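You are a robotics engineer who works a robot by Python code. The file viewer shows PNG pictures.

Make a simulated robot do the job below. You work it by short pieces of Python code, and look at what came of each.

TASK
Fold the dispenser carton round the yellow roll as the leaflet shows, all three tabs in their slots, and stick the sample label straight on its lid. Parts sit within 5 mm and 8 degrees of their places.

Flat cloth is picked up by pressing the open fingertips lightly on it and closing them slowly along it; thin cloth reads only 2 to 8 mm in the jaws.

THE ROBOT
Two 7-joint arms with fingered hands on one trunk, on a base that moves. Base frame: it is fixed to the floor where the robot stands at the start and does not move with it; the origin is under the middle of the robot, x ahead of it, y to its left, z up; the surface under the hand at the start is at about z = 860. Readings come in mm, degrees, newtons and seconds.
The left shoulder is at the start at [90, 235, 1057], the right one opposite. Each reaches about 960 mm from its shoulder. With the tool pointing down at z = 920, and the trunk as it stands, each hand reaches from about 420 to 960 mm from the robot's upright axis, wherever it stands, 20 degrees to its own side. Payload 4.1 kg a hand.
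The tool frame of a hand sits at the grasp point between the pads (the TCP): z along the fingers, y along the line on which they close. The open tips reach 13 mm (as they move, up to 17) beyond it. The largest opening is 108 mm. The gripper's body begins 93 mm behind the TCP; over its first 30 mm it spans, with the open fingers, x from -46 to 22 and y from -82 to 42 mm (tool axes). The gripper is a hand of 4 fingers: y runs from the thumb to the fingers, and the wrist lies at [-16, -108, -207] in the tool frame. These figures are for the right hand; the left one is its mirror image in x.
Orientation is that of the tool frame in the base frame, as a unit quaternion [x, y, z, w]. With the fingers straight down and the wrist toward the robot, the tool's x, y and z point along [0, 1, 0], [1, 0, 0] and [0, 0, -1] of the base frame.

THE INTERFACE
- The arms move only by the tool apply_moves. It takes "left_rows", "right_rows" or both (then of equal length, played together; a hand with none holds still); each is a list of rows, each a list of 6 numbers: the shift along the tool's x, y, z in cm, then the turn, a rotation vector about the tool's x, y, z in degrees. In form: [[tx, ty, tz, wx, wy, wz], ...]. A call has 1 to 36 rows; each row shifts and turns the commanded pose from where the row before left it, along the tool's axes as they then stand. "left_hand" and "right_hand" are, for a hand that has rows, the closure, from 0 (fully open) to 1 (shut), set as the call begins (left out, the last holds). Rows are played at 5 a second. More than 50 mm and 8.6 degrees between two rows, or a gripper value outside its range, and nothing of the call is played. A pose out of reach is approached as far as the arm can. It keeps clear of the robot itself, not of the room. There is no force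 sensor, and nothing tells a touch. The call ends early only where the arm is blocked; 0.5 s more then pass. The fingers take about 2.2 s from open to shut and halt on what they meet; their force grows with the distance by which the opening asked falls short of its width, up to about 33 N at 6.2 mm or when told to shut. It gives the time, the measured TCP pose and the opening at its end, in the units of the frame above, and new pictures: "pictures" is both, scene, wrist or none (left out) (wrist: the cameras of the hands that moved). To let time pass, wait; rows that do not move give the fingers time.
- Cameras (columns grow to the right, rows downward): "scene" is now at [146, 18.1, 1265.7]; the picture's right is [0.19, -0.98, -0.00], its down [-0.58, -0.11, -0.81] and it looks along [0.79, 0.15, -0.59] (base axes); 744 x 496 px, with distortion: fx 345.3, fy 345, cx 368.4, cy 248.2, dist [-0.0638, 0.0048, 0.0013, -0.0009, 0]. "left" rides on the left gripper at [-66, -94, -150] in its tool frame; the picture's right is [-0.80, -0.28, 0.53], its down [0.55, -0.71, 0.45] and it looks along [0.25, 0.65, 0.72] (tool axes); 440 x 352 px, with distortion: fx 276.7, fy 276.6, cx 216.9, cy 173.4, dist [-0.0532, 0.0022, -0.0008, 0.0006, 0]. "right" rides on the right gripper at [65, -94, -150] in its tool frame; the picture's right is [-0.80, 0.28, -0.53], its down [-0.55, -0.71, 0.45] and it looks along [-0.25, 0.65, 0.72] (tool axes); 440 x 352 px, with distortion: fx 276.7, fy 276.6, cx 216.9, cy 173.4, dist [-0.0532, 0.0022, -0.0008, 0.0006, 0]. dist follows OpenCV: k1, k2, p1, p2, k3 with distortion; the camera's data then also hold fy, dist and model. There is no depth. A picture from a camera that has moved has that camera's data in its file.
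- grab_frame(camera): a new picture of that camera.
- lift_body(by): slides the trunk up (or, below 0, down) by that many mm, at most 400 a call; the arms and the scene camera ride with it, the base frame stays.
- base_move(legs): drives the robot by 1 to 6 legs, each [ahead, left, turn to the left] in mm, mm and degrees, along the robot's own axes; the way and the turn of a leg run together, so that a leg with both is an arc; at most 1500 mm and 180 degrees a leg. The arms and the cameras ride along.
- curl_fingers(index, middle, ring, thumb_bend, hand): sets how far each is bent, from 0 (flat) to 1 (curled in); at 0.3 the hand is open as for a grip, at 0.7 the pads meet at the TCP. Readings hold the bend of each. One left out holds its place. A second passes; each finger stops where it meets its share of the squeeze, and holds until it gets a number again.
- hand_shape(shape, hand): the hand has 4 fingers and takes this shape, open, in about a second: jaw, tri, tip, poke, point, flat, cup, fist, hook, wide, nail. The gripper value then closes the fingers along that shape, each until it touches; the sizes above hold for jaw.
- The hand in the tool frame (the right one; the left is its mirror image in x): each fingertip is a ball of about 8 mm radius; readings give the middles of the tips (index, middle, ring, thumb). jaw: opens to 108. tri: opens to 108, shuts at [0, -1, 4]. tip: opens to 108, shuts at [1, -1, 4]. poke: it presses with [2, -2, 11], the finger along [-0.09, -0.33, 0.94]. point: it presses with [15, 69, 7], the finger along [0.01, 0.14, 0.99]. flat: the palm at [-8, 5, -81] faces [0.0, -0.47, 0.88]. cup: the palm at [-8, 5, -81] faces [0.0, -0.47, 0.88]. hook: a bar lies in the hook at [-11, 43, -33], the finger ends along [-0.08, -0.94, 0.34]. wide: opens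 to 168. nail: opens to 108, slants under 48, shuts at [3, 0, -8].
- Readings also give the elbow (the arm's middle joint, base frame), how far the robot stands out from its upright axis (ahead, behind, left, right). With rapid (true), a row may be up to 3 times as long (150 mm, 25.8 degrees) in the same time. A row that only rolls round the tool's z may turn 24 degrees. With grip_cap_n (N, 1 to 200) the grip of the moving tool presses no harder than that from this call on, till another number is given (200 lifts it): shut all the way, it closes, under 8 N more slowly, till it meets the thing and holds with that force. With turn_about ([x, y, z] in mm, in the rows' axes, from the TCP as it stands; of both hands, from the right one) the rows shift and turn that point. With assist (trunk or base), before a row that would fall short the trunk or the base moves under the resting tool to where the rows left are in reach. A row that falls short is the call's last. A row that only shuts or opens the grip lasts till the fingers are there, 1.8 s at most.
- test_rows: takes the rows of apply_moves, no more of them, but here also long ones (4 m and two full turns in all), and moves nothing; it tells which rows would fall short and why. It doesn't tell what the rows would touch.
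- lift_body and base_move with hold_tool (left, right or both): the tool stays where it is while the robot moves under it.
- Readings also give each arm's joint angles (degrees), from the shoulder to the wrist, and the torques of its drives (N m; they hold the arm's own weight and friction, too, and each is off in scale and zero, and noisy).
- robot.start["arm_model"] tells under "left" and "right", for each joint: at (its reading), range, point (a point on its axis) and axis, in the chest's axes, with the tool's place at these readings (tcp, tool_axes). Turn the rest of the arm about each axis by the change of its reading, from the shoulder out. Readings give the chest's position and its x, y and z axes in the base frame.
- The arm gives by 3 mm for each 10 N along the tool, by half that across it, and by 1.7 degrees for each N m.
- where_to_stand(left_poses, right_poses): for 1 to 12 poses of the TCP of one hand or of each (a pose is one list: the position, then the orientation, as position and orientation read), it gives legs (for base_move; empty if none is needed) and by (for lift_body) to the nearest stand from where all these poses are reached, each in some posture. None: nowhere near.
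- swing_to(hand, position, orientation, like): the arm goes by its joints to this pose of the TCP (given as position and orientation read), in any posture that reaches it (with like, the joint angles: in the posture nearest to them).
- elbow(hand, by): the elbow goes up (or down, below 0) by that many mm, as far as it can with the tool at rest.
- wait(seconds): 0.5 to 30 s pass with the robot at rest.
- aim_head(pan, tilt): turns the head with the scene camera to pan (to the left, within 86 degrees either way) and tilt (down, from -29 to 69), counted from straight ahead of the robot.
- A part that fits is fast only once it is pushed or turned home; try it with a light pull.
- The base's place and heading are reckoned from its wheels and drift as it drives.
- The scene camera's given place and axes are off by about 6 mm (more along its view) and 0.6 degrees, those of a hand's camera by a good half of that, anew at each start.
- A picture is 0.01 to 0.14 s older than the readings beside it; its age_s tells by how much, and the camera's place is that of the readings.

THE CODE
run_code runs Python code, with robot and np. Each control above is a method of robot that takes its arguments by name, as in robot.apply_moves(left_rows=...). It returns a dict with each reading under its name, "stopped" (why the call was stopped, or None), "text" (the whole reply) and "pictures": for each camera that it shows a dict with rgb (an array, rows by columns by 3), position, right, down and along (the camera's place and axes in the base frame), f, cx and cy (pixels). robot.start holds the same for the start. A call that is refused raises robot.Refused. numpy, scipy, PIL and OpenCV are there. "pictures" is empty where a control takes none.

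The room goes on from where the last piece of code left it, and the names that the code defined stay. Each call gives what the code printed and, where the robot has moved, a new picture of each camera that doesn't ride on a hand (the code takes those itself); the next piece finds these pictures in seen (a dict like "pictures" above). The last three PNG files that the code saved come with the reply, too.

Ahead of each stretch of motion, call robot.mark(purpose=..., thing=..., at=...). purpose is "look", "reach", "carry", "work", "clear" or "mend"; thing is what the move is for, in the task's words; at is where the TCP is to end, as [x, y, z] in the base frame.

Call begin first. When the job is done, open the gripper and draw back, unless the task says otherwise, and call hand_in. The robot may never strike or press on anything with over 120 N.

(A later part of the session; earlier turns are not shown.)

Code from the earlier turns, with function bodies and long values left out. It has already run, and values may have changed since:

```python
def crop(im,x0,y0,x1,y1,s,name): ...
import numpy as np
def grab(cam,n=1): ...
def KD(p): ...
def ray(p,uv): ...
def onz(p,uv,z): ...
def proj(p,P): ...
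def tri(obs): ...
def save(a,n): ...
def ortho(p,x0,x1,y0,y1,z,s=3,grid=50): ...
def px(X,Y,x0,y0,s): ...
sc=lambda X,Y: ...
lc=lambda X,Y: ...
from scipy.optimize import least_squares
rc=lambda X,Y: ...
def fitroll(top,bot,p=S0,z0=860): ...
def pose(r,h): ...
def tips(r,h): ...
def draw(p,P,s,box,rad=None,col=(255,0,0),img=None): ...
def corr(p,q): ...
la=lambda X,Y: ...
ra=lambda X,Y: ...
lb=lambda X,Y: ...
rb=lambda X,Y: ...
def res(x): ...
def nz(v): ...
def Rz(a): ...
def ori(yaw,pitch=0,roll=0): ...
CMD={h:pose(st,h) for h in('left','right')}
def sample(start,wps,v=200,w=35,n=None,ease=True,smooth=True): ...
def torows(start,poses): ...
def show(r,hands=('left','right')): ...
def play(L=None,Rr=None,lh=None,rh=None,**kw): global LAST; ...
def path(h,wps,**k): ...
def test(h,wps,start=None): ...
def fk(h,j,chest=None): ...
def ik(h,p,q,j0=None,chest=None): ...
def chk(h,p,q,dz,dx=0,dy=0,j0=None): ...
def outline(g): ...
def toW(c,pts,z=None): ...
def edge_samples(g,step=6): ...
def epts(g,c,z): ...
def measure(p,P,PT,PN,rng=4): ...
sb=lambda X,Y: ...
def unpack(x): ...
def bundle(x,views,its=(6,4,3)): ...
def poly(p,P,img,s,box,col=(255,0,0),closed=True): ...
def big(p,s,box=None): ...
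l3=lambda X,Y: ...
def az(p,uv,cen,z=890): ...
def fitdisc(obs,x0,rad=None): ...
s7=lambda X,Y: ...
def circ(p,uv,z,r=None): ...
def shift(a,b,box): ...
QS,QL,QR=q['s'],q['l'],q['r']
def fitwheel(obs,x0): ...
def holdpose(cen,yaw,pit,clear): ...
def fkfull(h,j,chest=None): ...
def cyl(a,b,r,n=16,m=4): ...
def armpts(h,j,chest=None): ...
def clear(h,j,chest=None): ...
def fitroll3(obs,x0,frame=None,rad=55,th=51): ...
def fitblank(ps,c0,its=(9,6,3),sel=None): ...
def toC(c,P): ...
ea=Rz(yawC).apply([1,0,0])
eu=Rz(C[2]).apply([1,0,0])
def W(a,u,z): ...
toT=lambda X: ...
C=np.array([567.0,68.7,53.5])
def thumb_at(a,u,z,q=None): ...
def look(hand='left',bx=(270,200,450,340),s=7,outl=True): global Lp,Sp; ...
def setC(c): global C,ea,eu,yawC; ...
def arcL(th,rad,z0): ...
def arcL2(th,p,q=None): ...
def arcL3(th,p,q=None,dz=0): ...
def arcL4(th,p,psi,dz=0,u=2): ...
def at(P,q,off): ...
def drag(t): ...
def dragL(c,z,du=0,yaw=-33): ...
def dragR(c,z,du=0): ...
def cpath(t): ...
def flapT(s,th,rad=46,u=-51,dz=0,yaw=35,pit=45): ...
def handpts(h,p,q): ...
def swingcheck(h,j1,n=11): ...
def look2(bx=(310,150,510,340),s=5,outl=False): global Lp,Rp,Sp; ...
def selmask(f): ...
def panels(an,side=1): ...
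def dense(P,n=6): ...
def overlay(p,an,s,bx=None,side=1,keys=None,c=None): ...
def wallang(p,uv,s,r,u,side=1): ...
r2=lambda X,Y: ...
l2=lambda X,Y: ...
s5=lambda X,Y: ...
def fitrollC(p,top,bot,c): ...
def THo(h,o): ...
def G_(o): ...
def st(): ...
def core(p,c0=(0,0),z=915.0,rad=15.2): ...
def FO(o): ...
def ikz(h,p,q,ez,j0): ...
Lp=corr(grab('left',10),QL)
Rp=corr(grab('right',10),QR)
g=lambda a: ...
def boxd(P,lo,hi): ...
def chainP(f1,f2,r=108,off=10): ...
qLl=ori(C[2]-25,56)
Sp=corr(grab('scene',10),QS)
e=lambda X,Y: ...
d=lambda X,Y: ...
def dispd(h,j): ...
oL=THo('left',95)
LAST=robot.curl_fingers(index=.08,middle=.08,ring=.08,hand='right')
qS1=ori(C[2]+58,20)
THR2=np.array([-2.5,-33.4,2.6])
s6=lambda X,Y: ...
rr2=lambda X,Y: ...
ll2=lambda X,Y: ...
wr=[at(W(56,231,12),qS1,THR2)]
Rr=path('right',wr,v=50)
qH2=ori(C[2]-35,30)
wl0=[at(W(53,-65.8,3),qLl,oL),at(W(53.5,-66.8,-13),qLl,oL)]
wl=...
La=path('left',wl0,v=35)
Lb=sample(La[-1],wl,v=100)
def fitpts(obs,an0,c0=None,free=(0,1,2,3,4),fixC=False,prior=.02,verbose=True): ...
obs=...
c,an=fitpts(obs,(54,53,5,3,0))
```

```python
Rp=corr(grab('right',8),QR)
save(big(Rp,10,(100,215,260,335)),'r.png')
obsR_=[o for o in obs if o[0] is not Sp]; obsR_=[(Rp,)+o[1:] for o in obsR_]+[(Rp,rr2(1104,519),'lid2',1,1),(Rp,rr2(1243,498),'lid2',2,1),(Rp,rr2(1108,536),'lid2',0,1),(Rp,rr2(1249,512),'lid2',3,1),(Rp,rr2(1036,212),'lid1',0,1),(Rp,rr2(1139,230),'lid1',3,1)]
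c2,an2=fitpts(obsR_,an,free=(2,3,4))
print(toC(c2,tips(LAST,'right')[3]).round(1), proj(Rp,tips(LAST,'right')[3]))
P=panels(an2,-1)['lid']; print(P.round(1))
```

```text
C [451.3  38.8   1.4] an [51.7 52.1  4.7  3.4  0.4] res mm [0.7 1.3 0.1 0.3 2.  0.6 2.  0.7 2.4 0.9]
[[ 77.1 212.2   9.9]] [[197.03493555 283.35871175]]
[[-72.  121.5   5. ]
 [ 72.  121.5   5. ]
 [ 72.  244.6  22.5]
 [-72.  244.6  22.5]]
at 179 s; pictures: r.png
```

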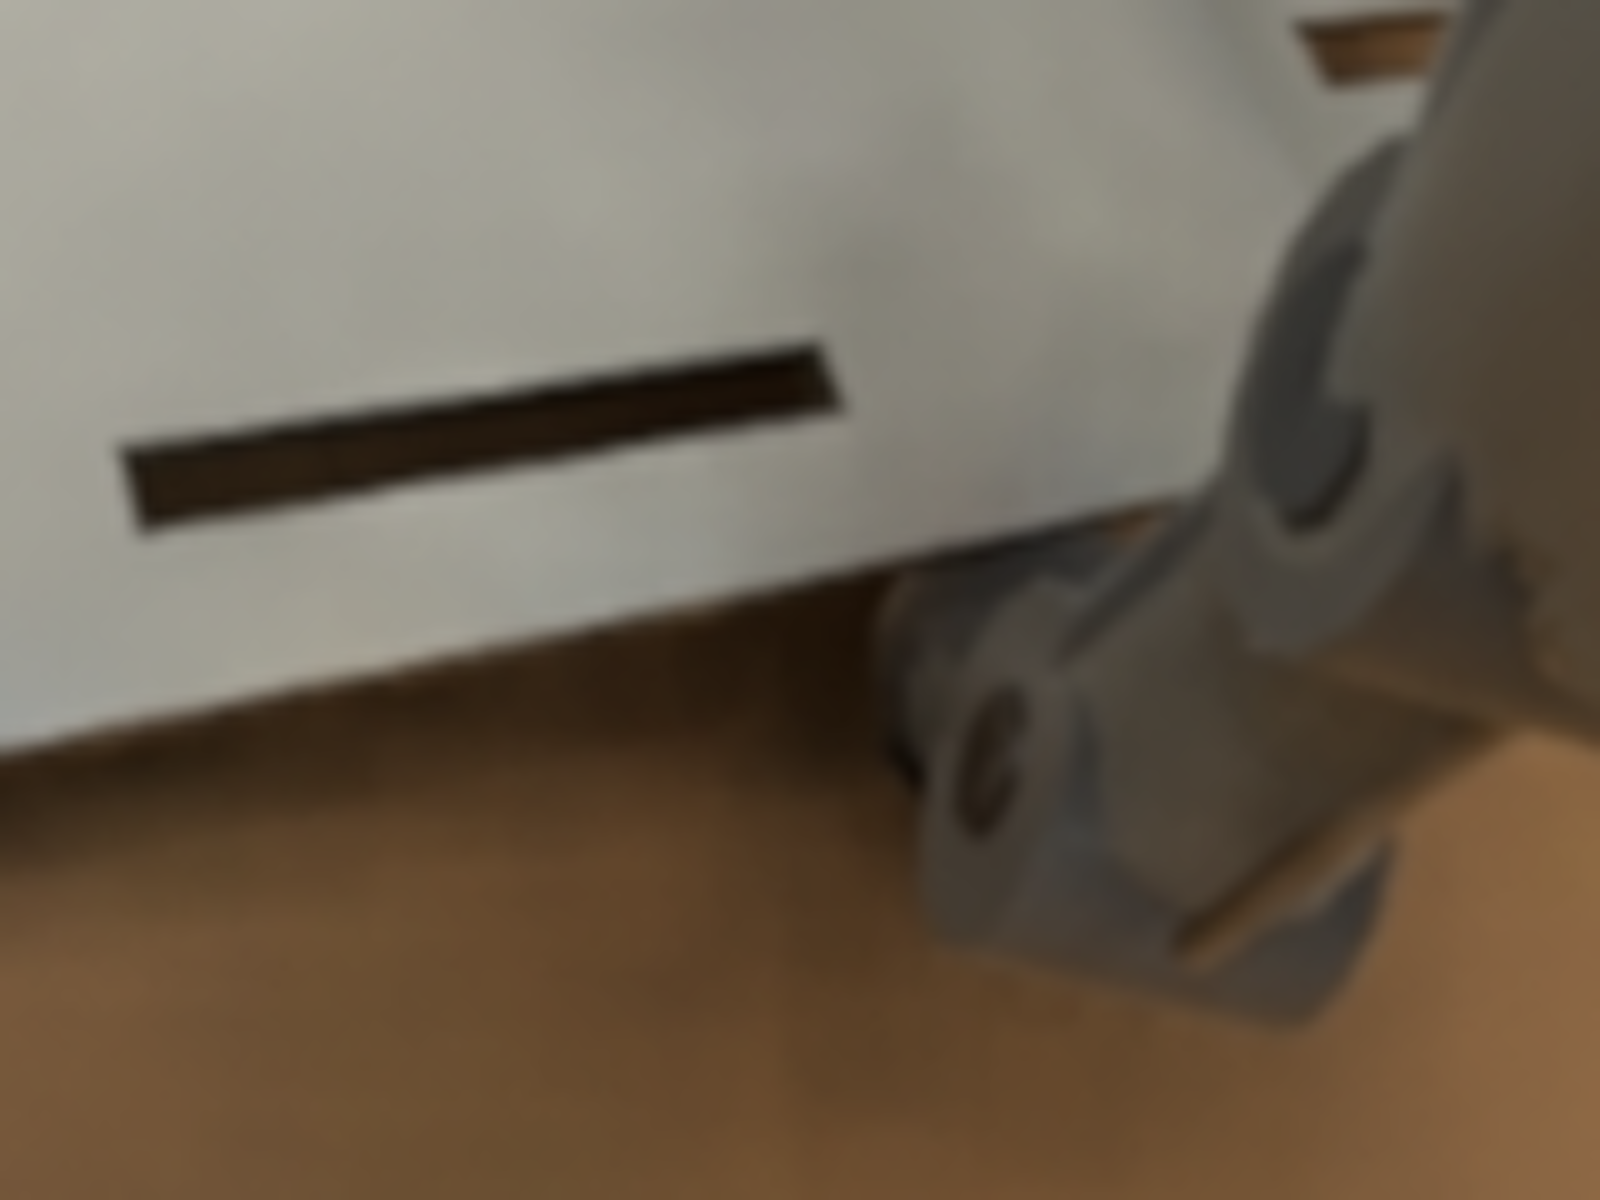

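```python
setC([450.3,38.3,1.3])
qH2=ori(C[2]-37,30); pl,ql=CMD['left']
wl=[(pl-12*eu-[0,0,1],ql),at(W(22,-104,2),ori(C[2]-32,48),oL),at(W(-6,-10,80),qH2,FO(95)),at(W(-9,-6,58.5),qH2,FO(95))]
Lb=path('left',wl,v=100)
for p_,q_ in Lb: print(toC(C,p_+q_.apply(np.array(LAST['left_fingertips']))).round()[[0,2,3]].tolist())
robot.mark(purpose='reach',thing='yellow roll, to hold the carton down',at=list(wl[-1][0]))
r=play(Lb,None); st()
t0=CMD['right'][0]+CMD['right'][1].apply(THR2); print(toC(C,t0))
qS2=ori(C[2]+56,30)
wr=[at(t0-15*ea+3*eu+[0,0,6],qS2,THR2)]
robot.mark(purpose='reach',thing='lid of the carton',at=list(wr[-1][0]))
r=play(None,path('right',wr,v=20,w=15)); st(); print(dispd('right',r['right_joint angles']))
look2(bx=(310,150,510,320),s=6,outl=False)
```

```text
[[95.0, -43.0, 77.0], [61.0, -26.0, 79.0], [51.0, -90.0, -14.0]]
[[86.0, -49.0, 80.0], [53.0, -31.0, 82.0], [37.0, -100.0, -6.0]]
[[69.0, -47.0, 83.0], [37.0, -29.0, 86.0], [15.0, -104.0, 4.0]]
[[50.0, -42.0, 84.0], [18.0, -22.0, 87.0], [-7.0, -101.0, 10.0]]
[[31.0, -33.0, 84.0], [-1.0, -13.0, 87.0], [-31.0, -96.0, 15.0]]
[[13.0, -25.0, 83.0], [-18.0, -4.0, 86.0], [-52.0, -90.0, 20.0]]
[[3.0, -17.0, 80.0], [-28.0, 4.0, 83.0], [-66.0, -85.0, 24.0]]
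[[-1.0, -13.0, 70.0], [-32.0, 9.0, 73.0], [-71.0, -81.0, 15.0]]
[[-2.0, -12.0, 58.0], [-32.0, 10.0, 61.0], [-72.0, -79.0, 3.0]]
left [400.6  79.4 898.3] err [-2.8  3.   4.3] [-0.  -0.2  0.2] open 94.1 jaw j [74.9, 60.2, -118.8, 126.9, -36.5, -52.7, 123.2] elb [241.1, 492.3, 1198.4]
left tipsC [[-4.3, -13.0, 62.8], [-20.1, -2.5, 62.2], [-35.5, 7.4, 65.3], [-74.4, -82.3, 7.6]]
right tipsC [[-23.6, 271.8, 72.2], [-18.7, 295.6, 69.3], [1.4, 308.5, 73.6], [75.9, 215.1, 11.5]]
[[ 76.43688781 216.47524934  12.        ]]
right [684.    5.8 896.4] err [ 0.1 -0.7 -0.4] [-0.2  0.2 -0.1] open 115.5 fingers j [65.2, 32.9, -65.7, 70.9, 98.6, -19.2, -27.9] elb [302.0, -353.5, 1097.5]
left tipsC [[-5.5, -13.0, 63.2], [-20.9, -2.8, 63.1], [-35.4, 7.8, 65.7], [-73.8, -81.9, 7.7]]
right tipsC [[-29.6, 265.4, 96.9], [-25.9, 289.6, 95.8], [-5.8, 303.0, 98.5], [63.0, 219.7, 17.0]]
{'fore': 107, 'j6': 57, 'j7': 73, 'elb': 188, 'cam': 106, 'hand': 119}
at 183 s; pictures: scene, l.png, a.png
```

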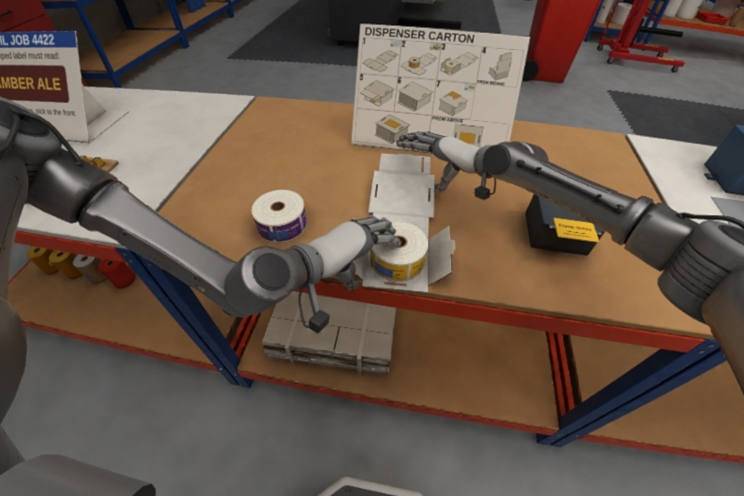

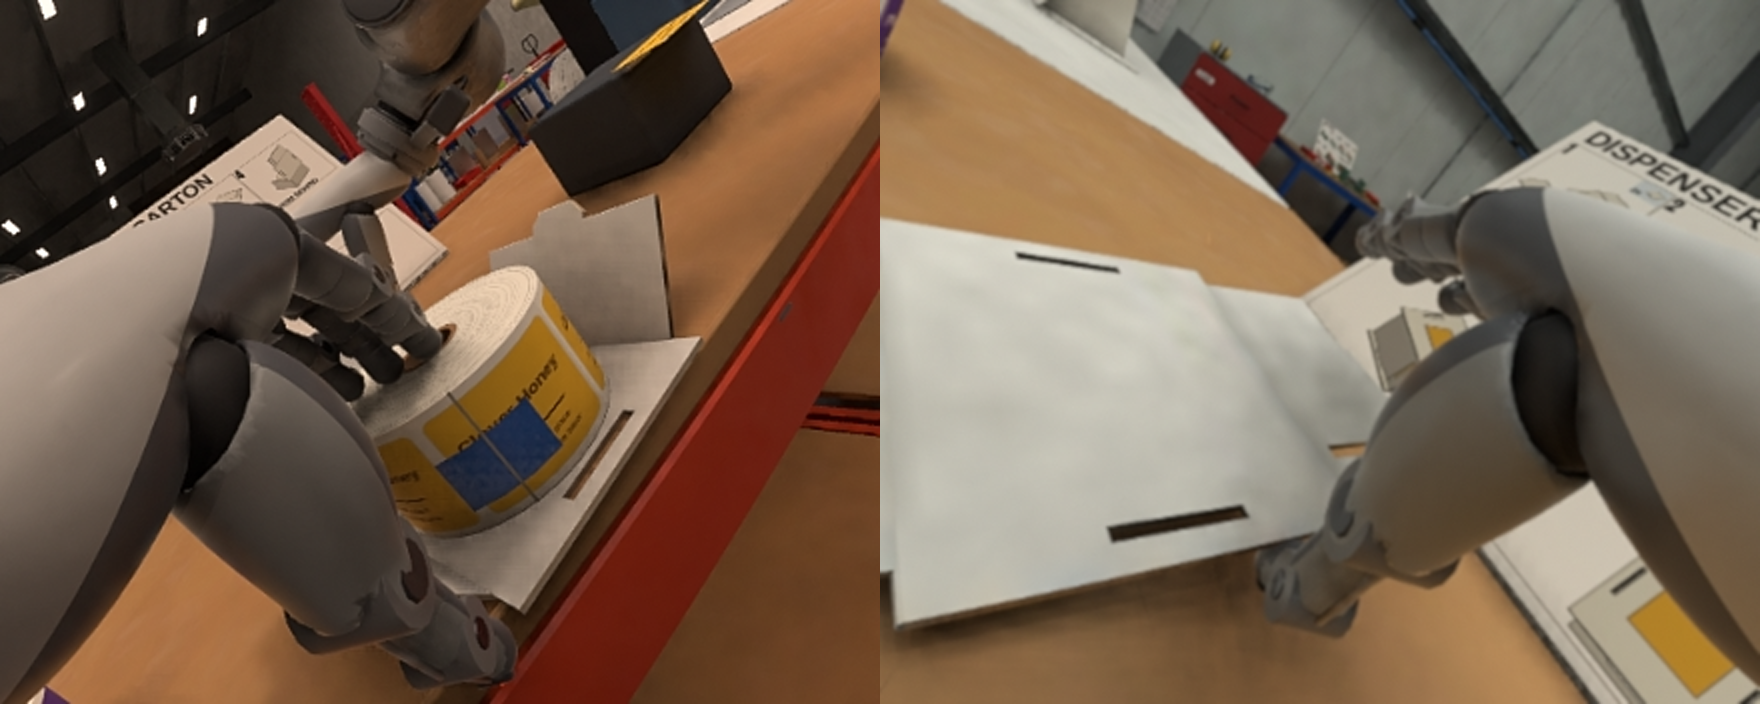

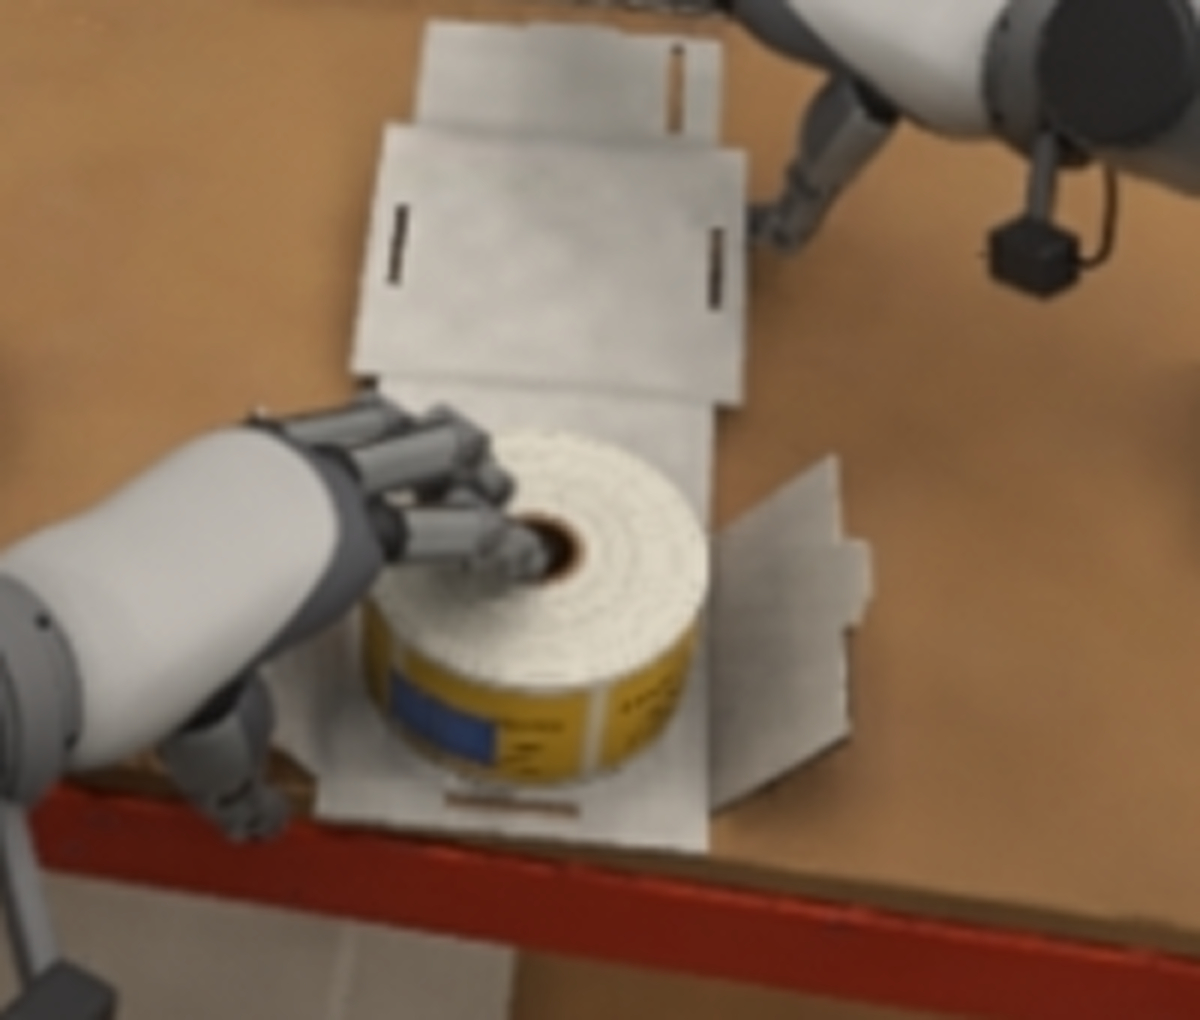

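```python
obs=[(Sp,s6(352,373),'lid',0,1),(Sp,s6(743,405),'lid',1,1),(Sp,s6(746,150),'lid',2,1),(Sp,s6(386,124),'lid',3,1),(Sp,s6(427,20),'front',7,1),(Sp,s6(723,42),'front',2,1),
 (Sp,s6(315,816),'base',0,1),(Sp,s6(709,853),'base',1,1),(Sp,s6(835,453),'R',8,1),(Sp,s6(850,735),'R',1,1),
 (Rp,rr2(897,624),'lid',1,1),(Rp,rr2(1197,270),'lid',3,1),(Rp,rr2(1302,297),'front',7,1),(Rp,rr2(1108,527),'lid2',1,1),(Rp,rr2(1243,505),'lid2',2,1),(Rp,rr2(1017,252),'lid1',0,1),
 (Lp,ll2(700,337),'base',1,1),(Lp,ll2(523,609),'base',0,1),(Lp,ll2(656,194),'R',1,1),(Lp,ll2(490,252),'R',8,1)]
c,an=fitpts(obs,(54,53,6,4,0)); setC(c); st(); print(core(Sp))
print(panels(an,-1)['lid'].round(1))
Rp=corr(grab('right',8),QR)
save(g(big(Rp,10,(100,215,260,335))),'r.png')
print(LAST['left_joint torques'],LAST['left_bend'],LAST['left_fingertips'])
```

```text
C [450.5  40.2   4.1] an [54.  52.4  6.4  4.6 -0.8] res mm [0.5 0.6 0.9 1.1 0.9 1.2 1.4 1.2 0.4 0.5 3.2 1.  2.2 5.4 2.3 5.6 0.8 1.6
 0.5 0.4]
left tipsC [[-4.2, -13.1, 63.2], [-19.1, -2.1, 63.1], [-33.0, 9.1, 65.7], [-75.9, -78.5, 7.7]]
right tipsC [[-14.5, 266.2, 96.9], [-9.6, 290.2, 95.8], [11.1, 302.5, 98.5], [75.7, 215.9, 17.0]]
(array([-1. , -1.6]), np.float64(15.7), 27)
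[[-72.  121.4   6.8]
 [ 72.  121.4   6.8]
 [ 72.  243.4  30.6]
 [-72.  243.4  30.6]]
[17.0, 5.17, 5.58, 2.65, -0.38, -0.38, -0.12] [0.35, 0.35, 0.35, 0.36] [[-8.1, 55.5, 4.3], [10.4, 54.6, 3.8], [28.3, 55.8, 1.5], [5.7, -55.4, 3.5]]
at 183 s; pictures: r.png
```

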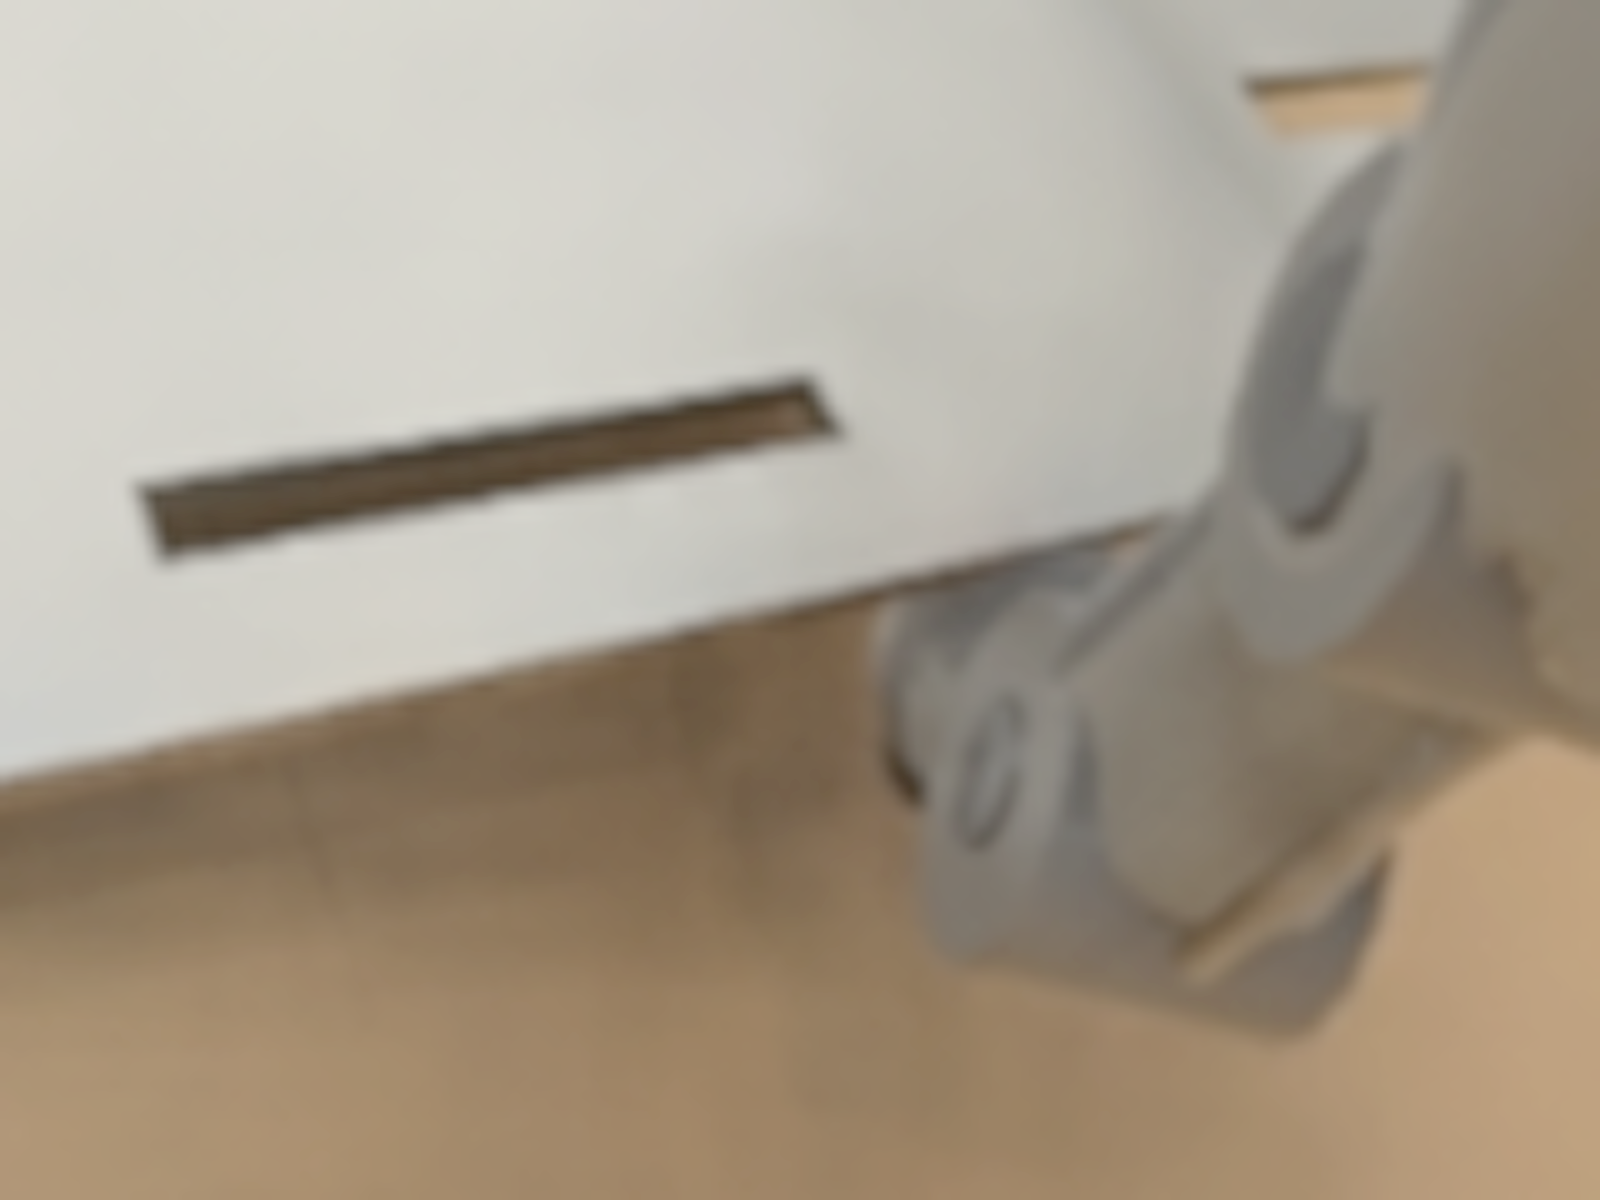

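```python
pl,ql=CMD['left']; t0=CMD['right'][0]+CMD['right'][1].apply(THR2); print(toC(C,t0))
qS2=ori(C[2]+55,34)
wr=[at(t0-12.5*ea+17*eu+[0,0,3],qS2,THR2)]
L=path('left',[(pl-[0,0,4],ql)],n=2)
r=play(L,[CMD['right']]*3+path('right',wr,v=22,w=15)); st(); print(dispd('right',r['right_joint angles']))
look2(bx=(310,150,510,320),s=6,outl=False)
```

```text
[[ 74.14565092 215.79550794  18.        ]]
left [401.9  78.3 897.9] err [-1.5  1.9  7.9] [-0.7 -1.2  0.2] open 94.5 jaw j [73.9, 59.8, -118.2, 126.2, -37.7, -53.2, 123.5] elb [242.5, 490.3, 1191.2]
right [697.9  20.7 900.5] err [-0.6  1.3 -1.1] [-0.1  0.1 -0. ] open 116.2 fingers j [62.5, 27.2, -54.0, 62.6, 106.5, -26.1, -45.3] elb [304.8, -323.0, 1070.9]
left tipsC [[-4.4, -12.1, 63.3], [-17.6, -0.6, 63.5], [-32.3, 9.5, 66.0], [-75.0, -77.0, 6.3]]
right tipsC [[-25.7, 276.3, 106.3], [-21.7, 300.5, 105.9], [-1.3, 313.4, 107.9], [60.9, 231.8, 18.9]]
{'fore': 98, 'j6': 52, 'j7': 68, 'elb': 178, 'cam': 98, 'hand': 131}
at 185 s; pictures: scene, l.png, a.png
```

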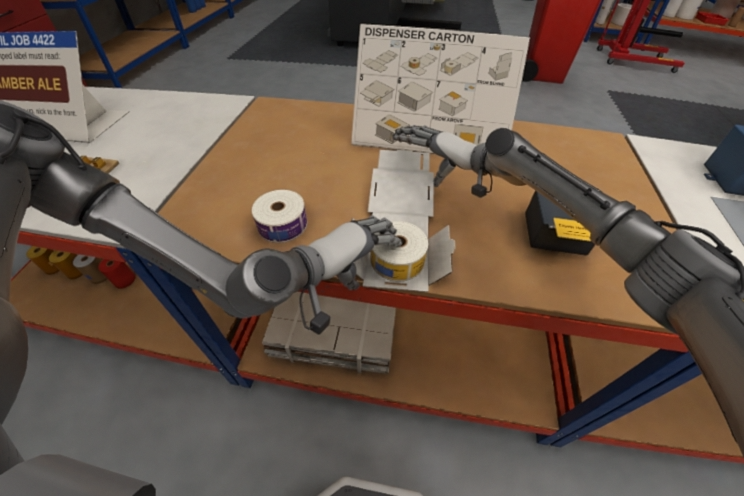

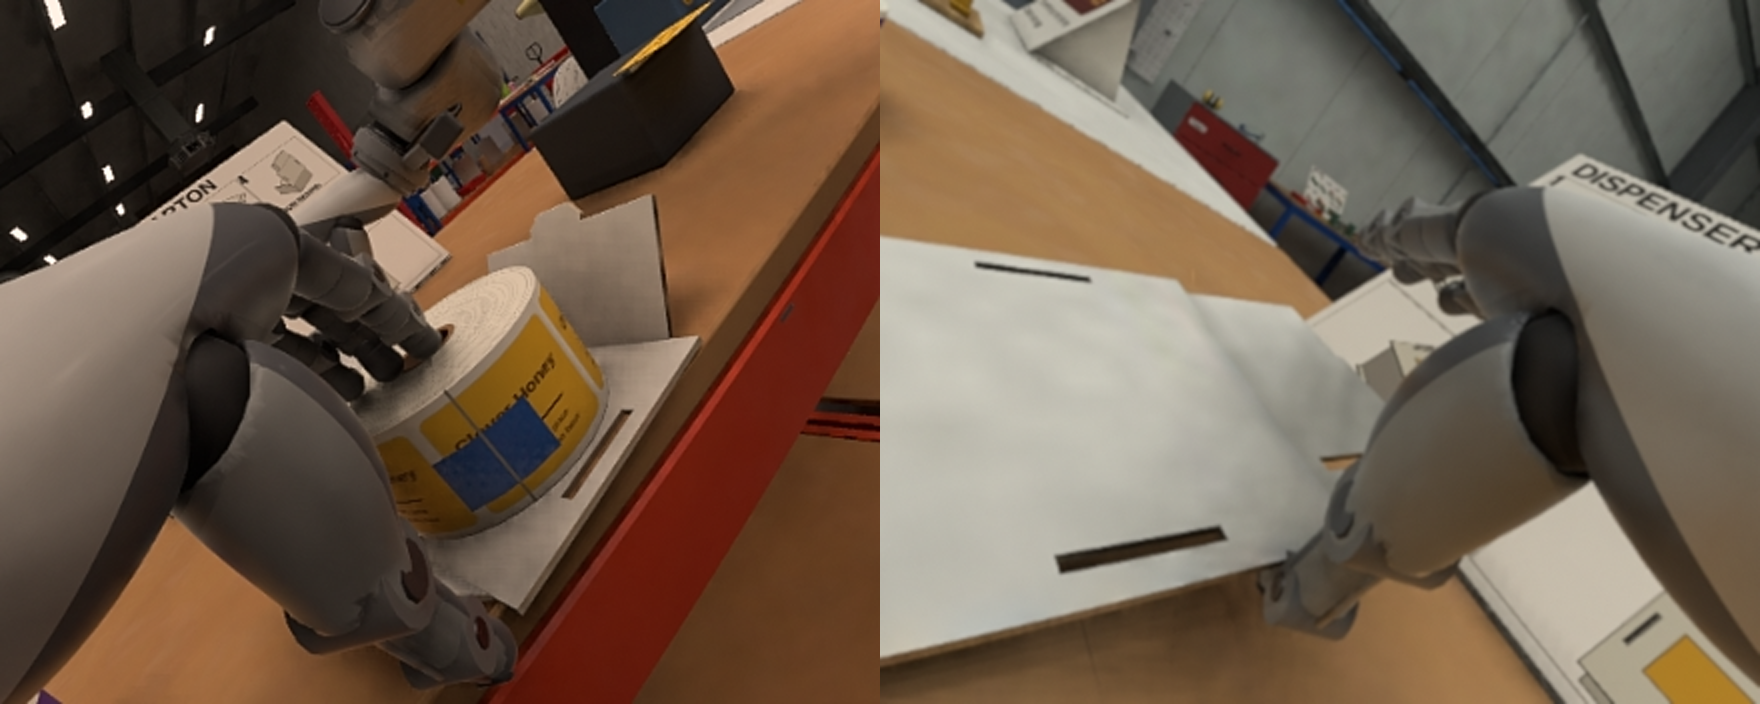

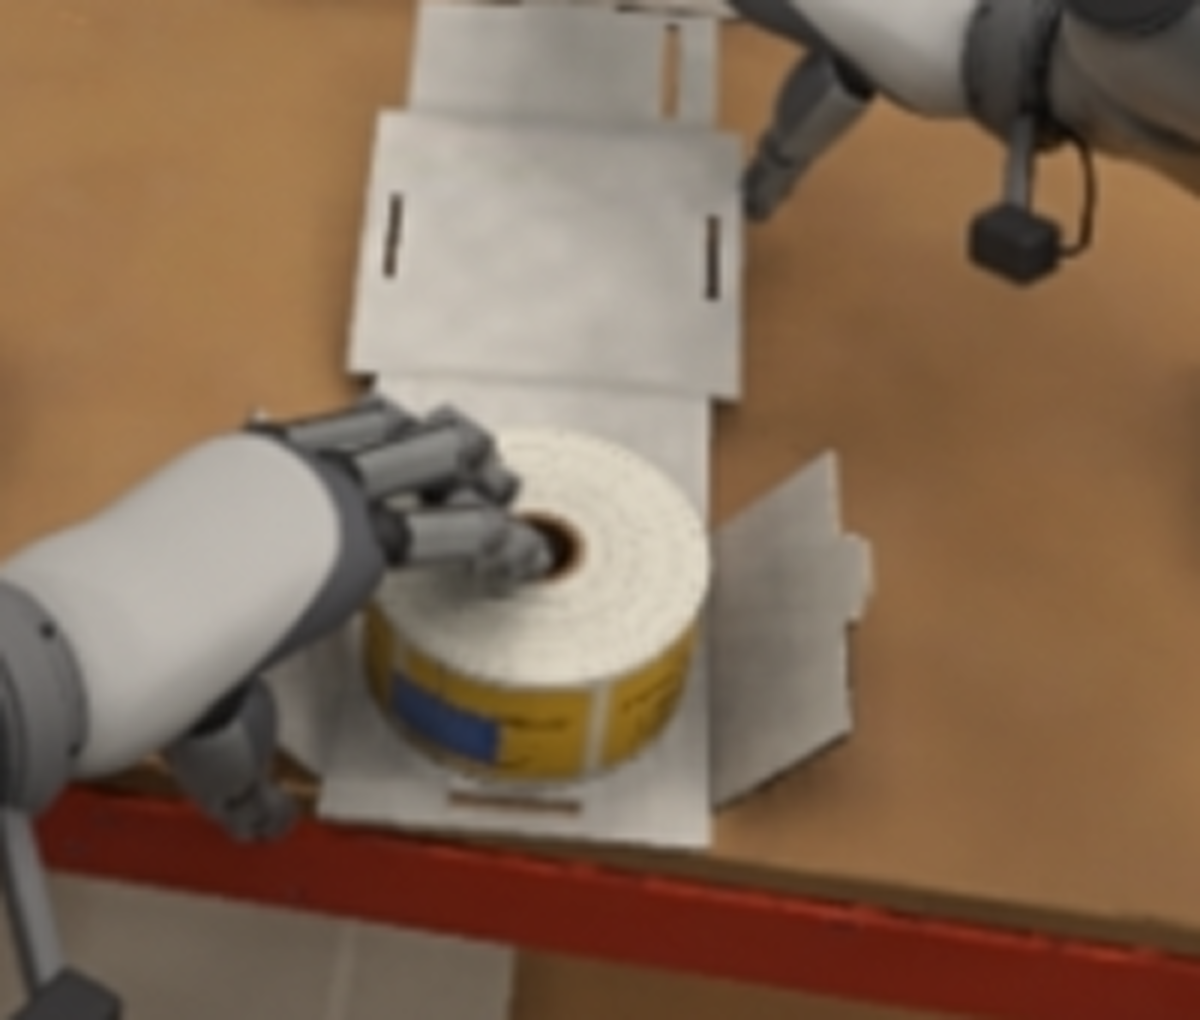

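```python
obs=[(Sp,s6(348,371),'lid',0,1),(Sp,s6(740,400),'lid',1,1),(Sp,s6(741,134),'lid',2,1),(Sp,s6(380,110),'lid',3,1),
 (Sp,s6(318,815),'base',0,1),(Sp,s6(711,848),'base',1,1),(Sp,s6(833,449),'R',8,1),(Sp,s6(851,731),'R',1,1),
 (Rp,rr2(1180,280),'lid',3,1),(Rp,rr2(1290,305),'front',7,1),(Rp,rr2(1220,525),'lid2',2,1),
 (Lp,ll2(699,335),'base',1,1),(Lp,ll2(521,609),'base',0,1),(Lp,ll2(651,194),'R',1,1),(Lp,ll2(487,254),'R',8,1)]
c,an=fitpts(obs,(54,53,7,5,0)); setC(c); st()
def swp(f1,f2,yaw,pit,r=108,off=12,a=61):
    u,z=chainP(f1,f2,r,off); return at(W(a,u,z),ori(C[2]+yaw,pit),THR2)
K1=[(14,9,56,37,109,12),(24,15,58,42,108,12),(35,22,60,46,108,13),(46,29,62,46,108,13)]
K2=[(58,32,62,46,108,14),(70,33,62,44,108,14),(80,34,60,41,108,14),(88,37,58,38,108,13)]
K3=[(89,48,56,36,107,12),(89,60,54,35,106,11)]
j=np.array(LAST['right_joint angles'])
for k in K1+K2+K3:
    p_,q_=swp(*k); j,e_=ik('right',p_,q_,j); print(k[:2],p_.round(),j.round(),round(e_,1),dispd('right',j))
test('right',[swp(*k) for k in K1+K2+K3])
```

```text
C [450.1  39.8   4.8] an [54.  53.3  8.1  5.8  0.6] res mm [0.3 0.2 0.9 0.1 0.4 0.7 0.2 0.5 1.5 0.6 1.4 0.3 1.1 0.2 1.4]
left tipsC [[-4.9, -11.6, 63.3], [-18.0, 0.0, 63.5], [-32.6, 10.3, 66.0], [-76.3, -75.7, 6.3]]
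right tipsC [[-22.8, 277.0, 106.3], [-18.5, 301.2, 105.9], [2.1, 313.8, 107.9], [63.3, 231.5, 18.9]]
(14, 9) [689.  21. 930.] [ 62.  29. -51.  65. 109. -28. -48.] 0.0 {'fore': 105, 'j6': 60, 'j7': 75, 'elb': 180, 'cam': 115, 'hand': 131}
(24, 15) [671.  18. 969.] [ 60.  32. -48.  73. 111. -27. -48.] 0.0 {'fore': 119, 'j6': 72, 'j7': 88, 'elb': 187, 'cam': 130, 'hand': 134}
(35, 22) [ 642.   15. 1005.] [ 58.  37. -46.  83. 112. -25. -46.] 0.0 {'fore': 137, 'j6': 88, 'j7': 104, 'elb': 201, 'cam': 136, 'hand': 144}
(46, 29) [ 604.   12. 1032.] [ 59.  43. -50.  93. 110. -21. -38.] 0.0 {'fore': 165, 'j6': 112, 'j7': 129, 'elb': 224, 'cam': 156, 'hand': 158}
(58, 32) [ 568.    9. 1046.] [ 63.  51. -61. 103. 107. -10. -28.] 0.0 {'fore': 188, 'j6': 130, 'j7': 145, 'elb': 264, 'cam': 178, 'hand': 167}
(70, 33) [ 533.    6. 1052.] [ 78.  58. -81. 111. 119.   3. -30.] 0.0 {'fore': 218, 'j6': 146, 'j7': 161, 'elb': 325, 'cam': 197, 'hand': 175}
(80, 34) [ 503.    5. 1049.] [ 91.  59. -97. 117. 133.  13. -37.] 0.0 {'fore': 244, 'j6': 167, 'j7': 179, 'elb': 375, 'cam': 220, 'hand': 186}
(88, 37) [ 476.    3. 1040.] [ 100.   59. -106.  121.  143.   19.  -43.] 0.0 {'fore': 264, 'j6': 187, 'j7': 193, 'elb': 403, 'cam': 223, 'hand': 196}
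(89, 48) [ 458.    2. 1025.] [ 103.   57. -110.  125.  149.   24.  -46.] 0.0 {'fore': 272, 'j6': 196, 'j7': 195, 'elb': 413, 'cam': 213, 'hand': 197}
(89, 60) [ 443.    0. 1007.] [ 104.   56. -113.  127.  153.   29.  -49.] 0.0 {'fore': 270, 'j6': 196, 'j7': 185, 'elb': 409, 'cam': 198, 'hand': 196}
every row is in reach
right fingertips at the last pose, as now bent (base frame): [[468.0, 64.0, 1074.0], [493.0, 62.0, 1074.0], [507.0, 43.0, 1075.0], [431.0, -24.0, 984.0]]
at 185 s; pictures: scene
```

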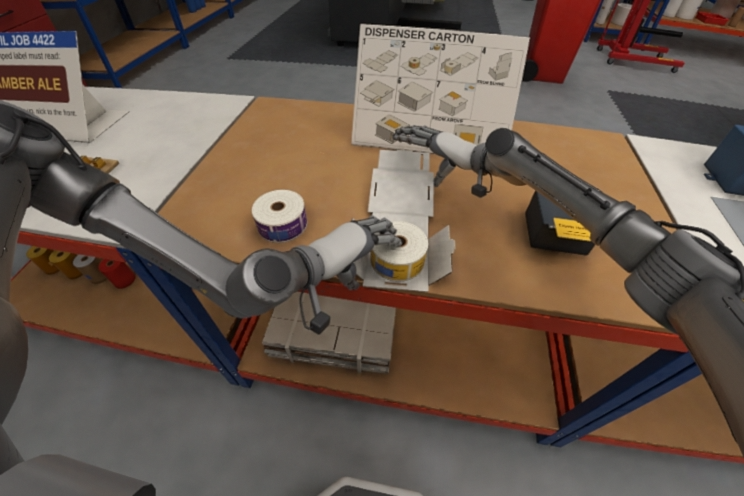

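```python
K1=[(14,10,56,37,110,11.5),(24,17,57,42,109,12),(35,24,58,46,108,12.5),(46,28,58,46,108,13)]
robot.mark(purpose='work',thing='back wall of the carton',at=list(swp(*K1[-1])[0]))
r=play(None,path('right',[swp(*k) for k in K1],v=70)); st(); print(dispd('right',r['right_joint angles']))
look2(bx=(310,110,510,320),s=5,outl=False)
save(overlay(Sp,(54,53,46,28,0),5,(310,110,510,320)),'a.png')
```

```text
right [ 607.8   12.6 1031.2] err [0.2 1.2 0.3] [-0.1  0.2  0.1] open 115.5 fingers j [66.2, 48.2, -66.4, 97.7, 99.4, -5.1, -20.4] elb [274.8, -437.0, 1139.4]
left tipsC [[-3.7, -11.5, 63.0], [-17.2, -0.7, 63.3], [-32.3, 10.8, 66.3], [-75.9, -75.3, 6.5]]
right tipsC [[-11.4, 174.4, 250.0], [-8.5, 198.7, 251.8], [11.4, 212.6, 251.8], [59.7, 146.0, 145.3]]
{'fore': 171, 'j6': 121, 'j7': 135, 'elb': 253, 'cam': 168, 'hand': 162}
at 188 s; pictures: scene, l.png, a.png
```

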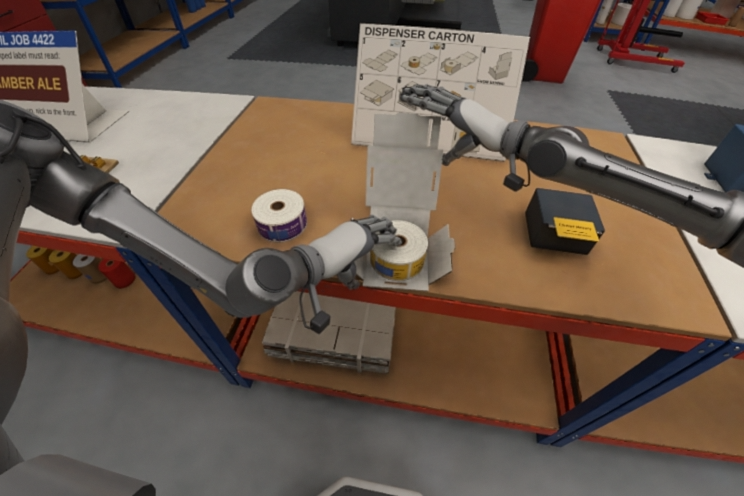

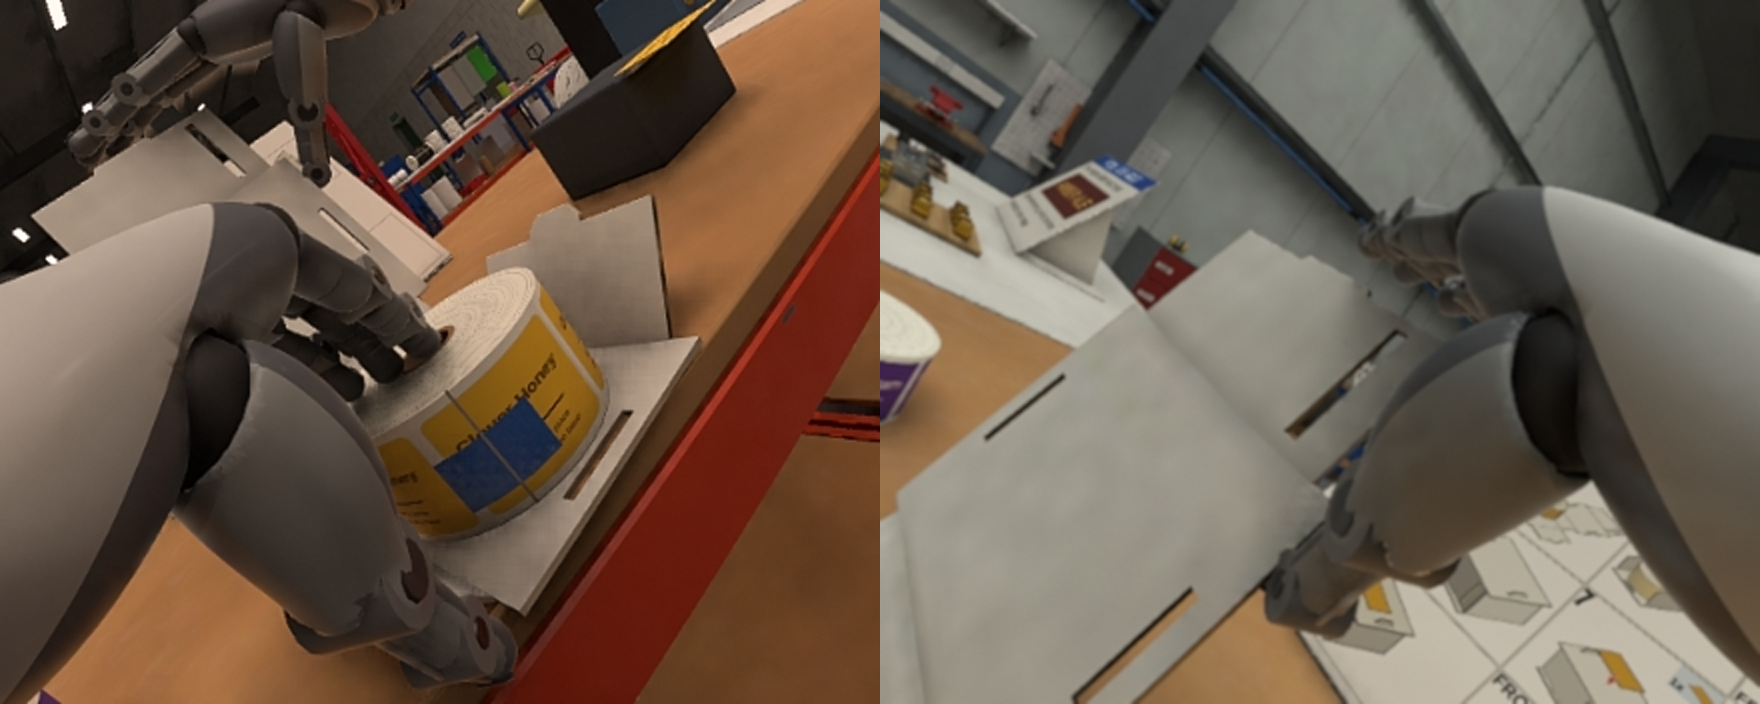

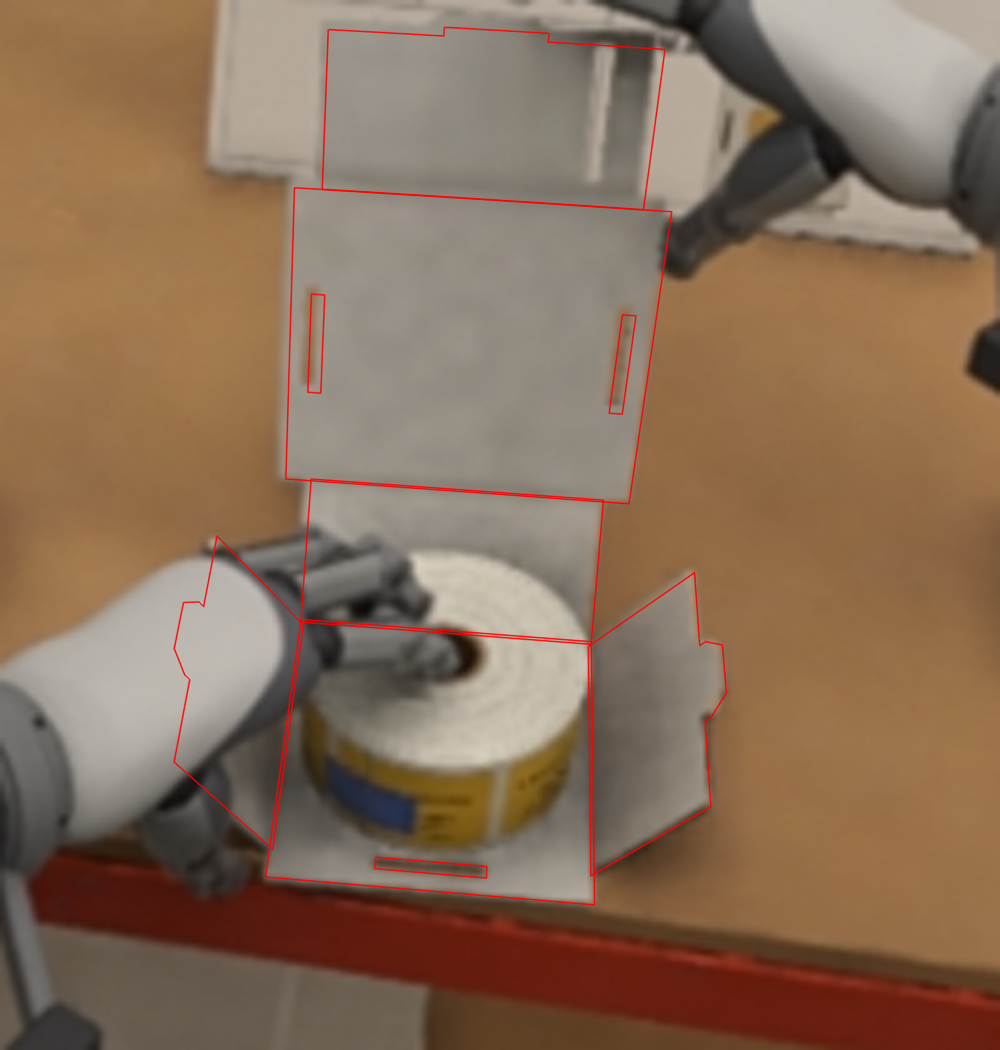

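```python
K2=[(58,28,58,42,108,13),(70,28.5,57,36,108,13),(80,30,56,32,108,12),(87,36,55,30,107,11.5)]
robot.mark(purpose='work',thing='back wall of the carton',at=list(swp(*K2[-1])[0]))
r=play(None,path('right',[swp(*k,a=60) for k in K2],v=70)); st(); print(dispd('right',r['right_joint angles']))
look2(bx=(310,110,510,320),s=5,outl=False)
save(overlay(Sp,(54,53,87,36,0),5,(310,110,510,320)),'a.png')
```

```text
right [ 482.2    7.5 1037.7] err [-0.2  1.   1. ] [ 0.1  0.1 -0.3] open 115.4 fingers j [116.0, 50.6, -121.5, 121.0, 148.5, 23.1, -33.8] elb [265.3, -375.7, 1411.7]
left tipsC [[-3.6, -12.6, 63.4], [-17.3, -0.9, 63.6], [-32.4, 10.7, 66.6], [-76.0, -75.3, 6.7]]
right tipsC [[-31.5, 63.0, 238.6], [-27.4, 87.2, 237.5], [-7.0, 100.1, 240.1], [58.8, 15.6, 158.5]]
{'fore': 294, 'j6': 216, 'j7': 219, 'elb': 459, 'cam': 245, 'hand': 217}
at 191 s; pictures: scene, l.png, a.png
```

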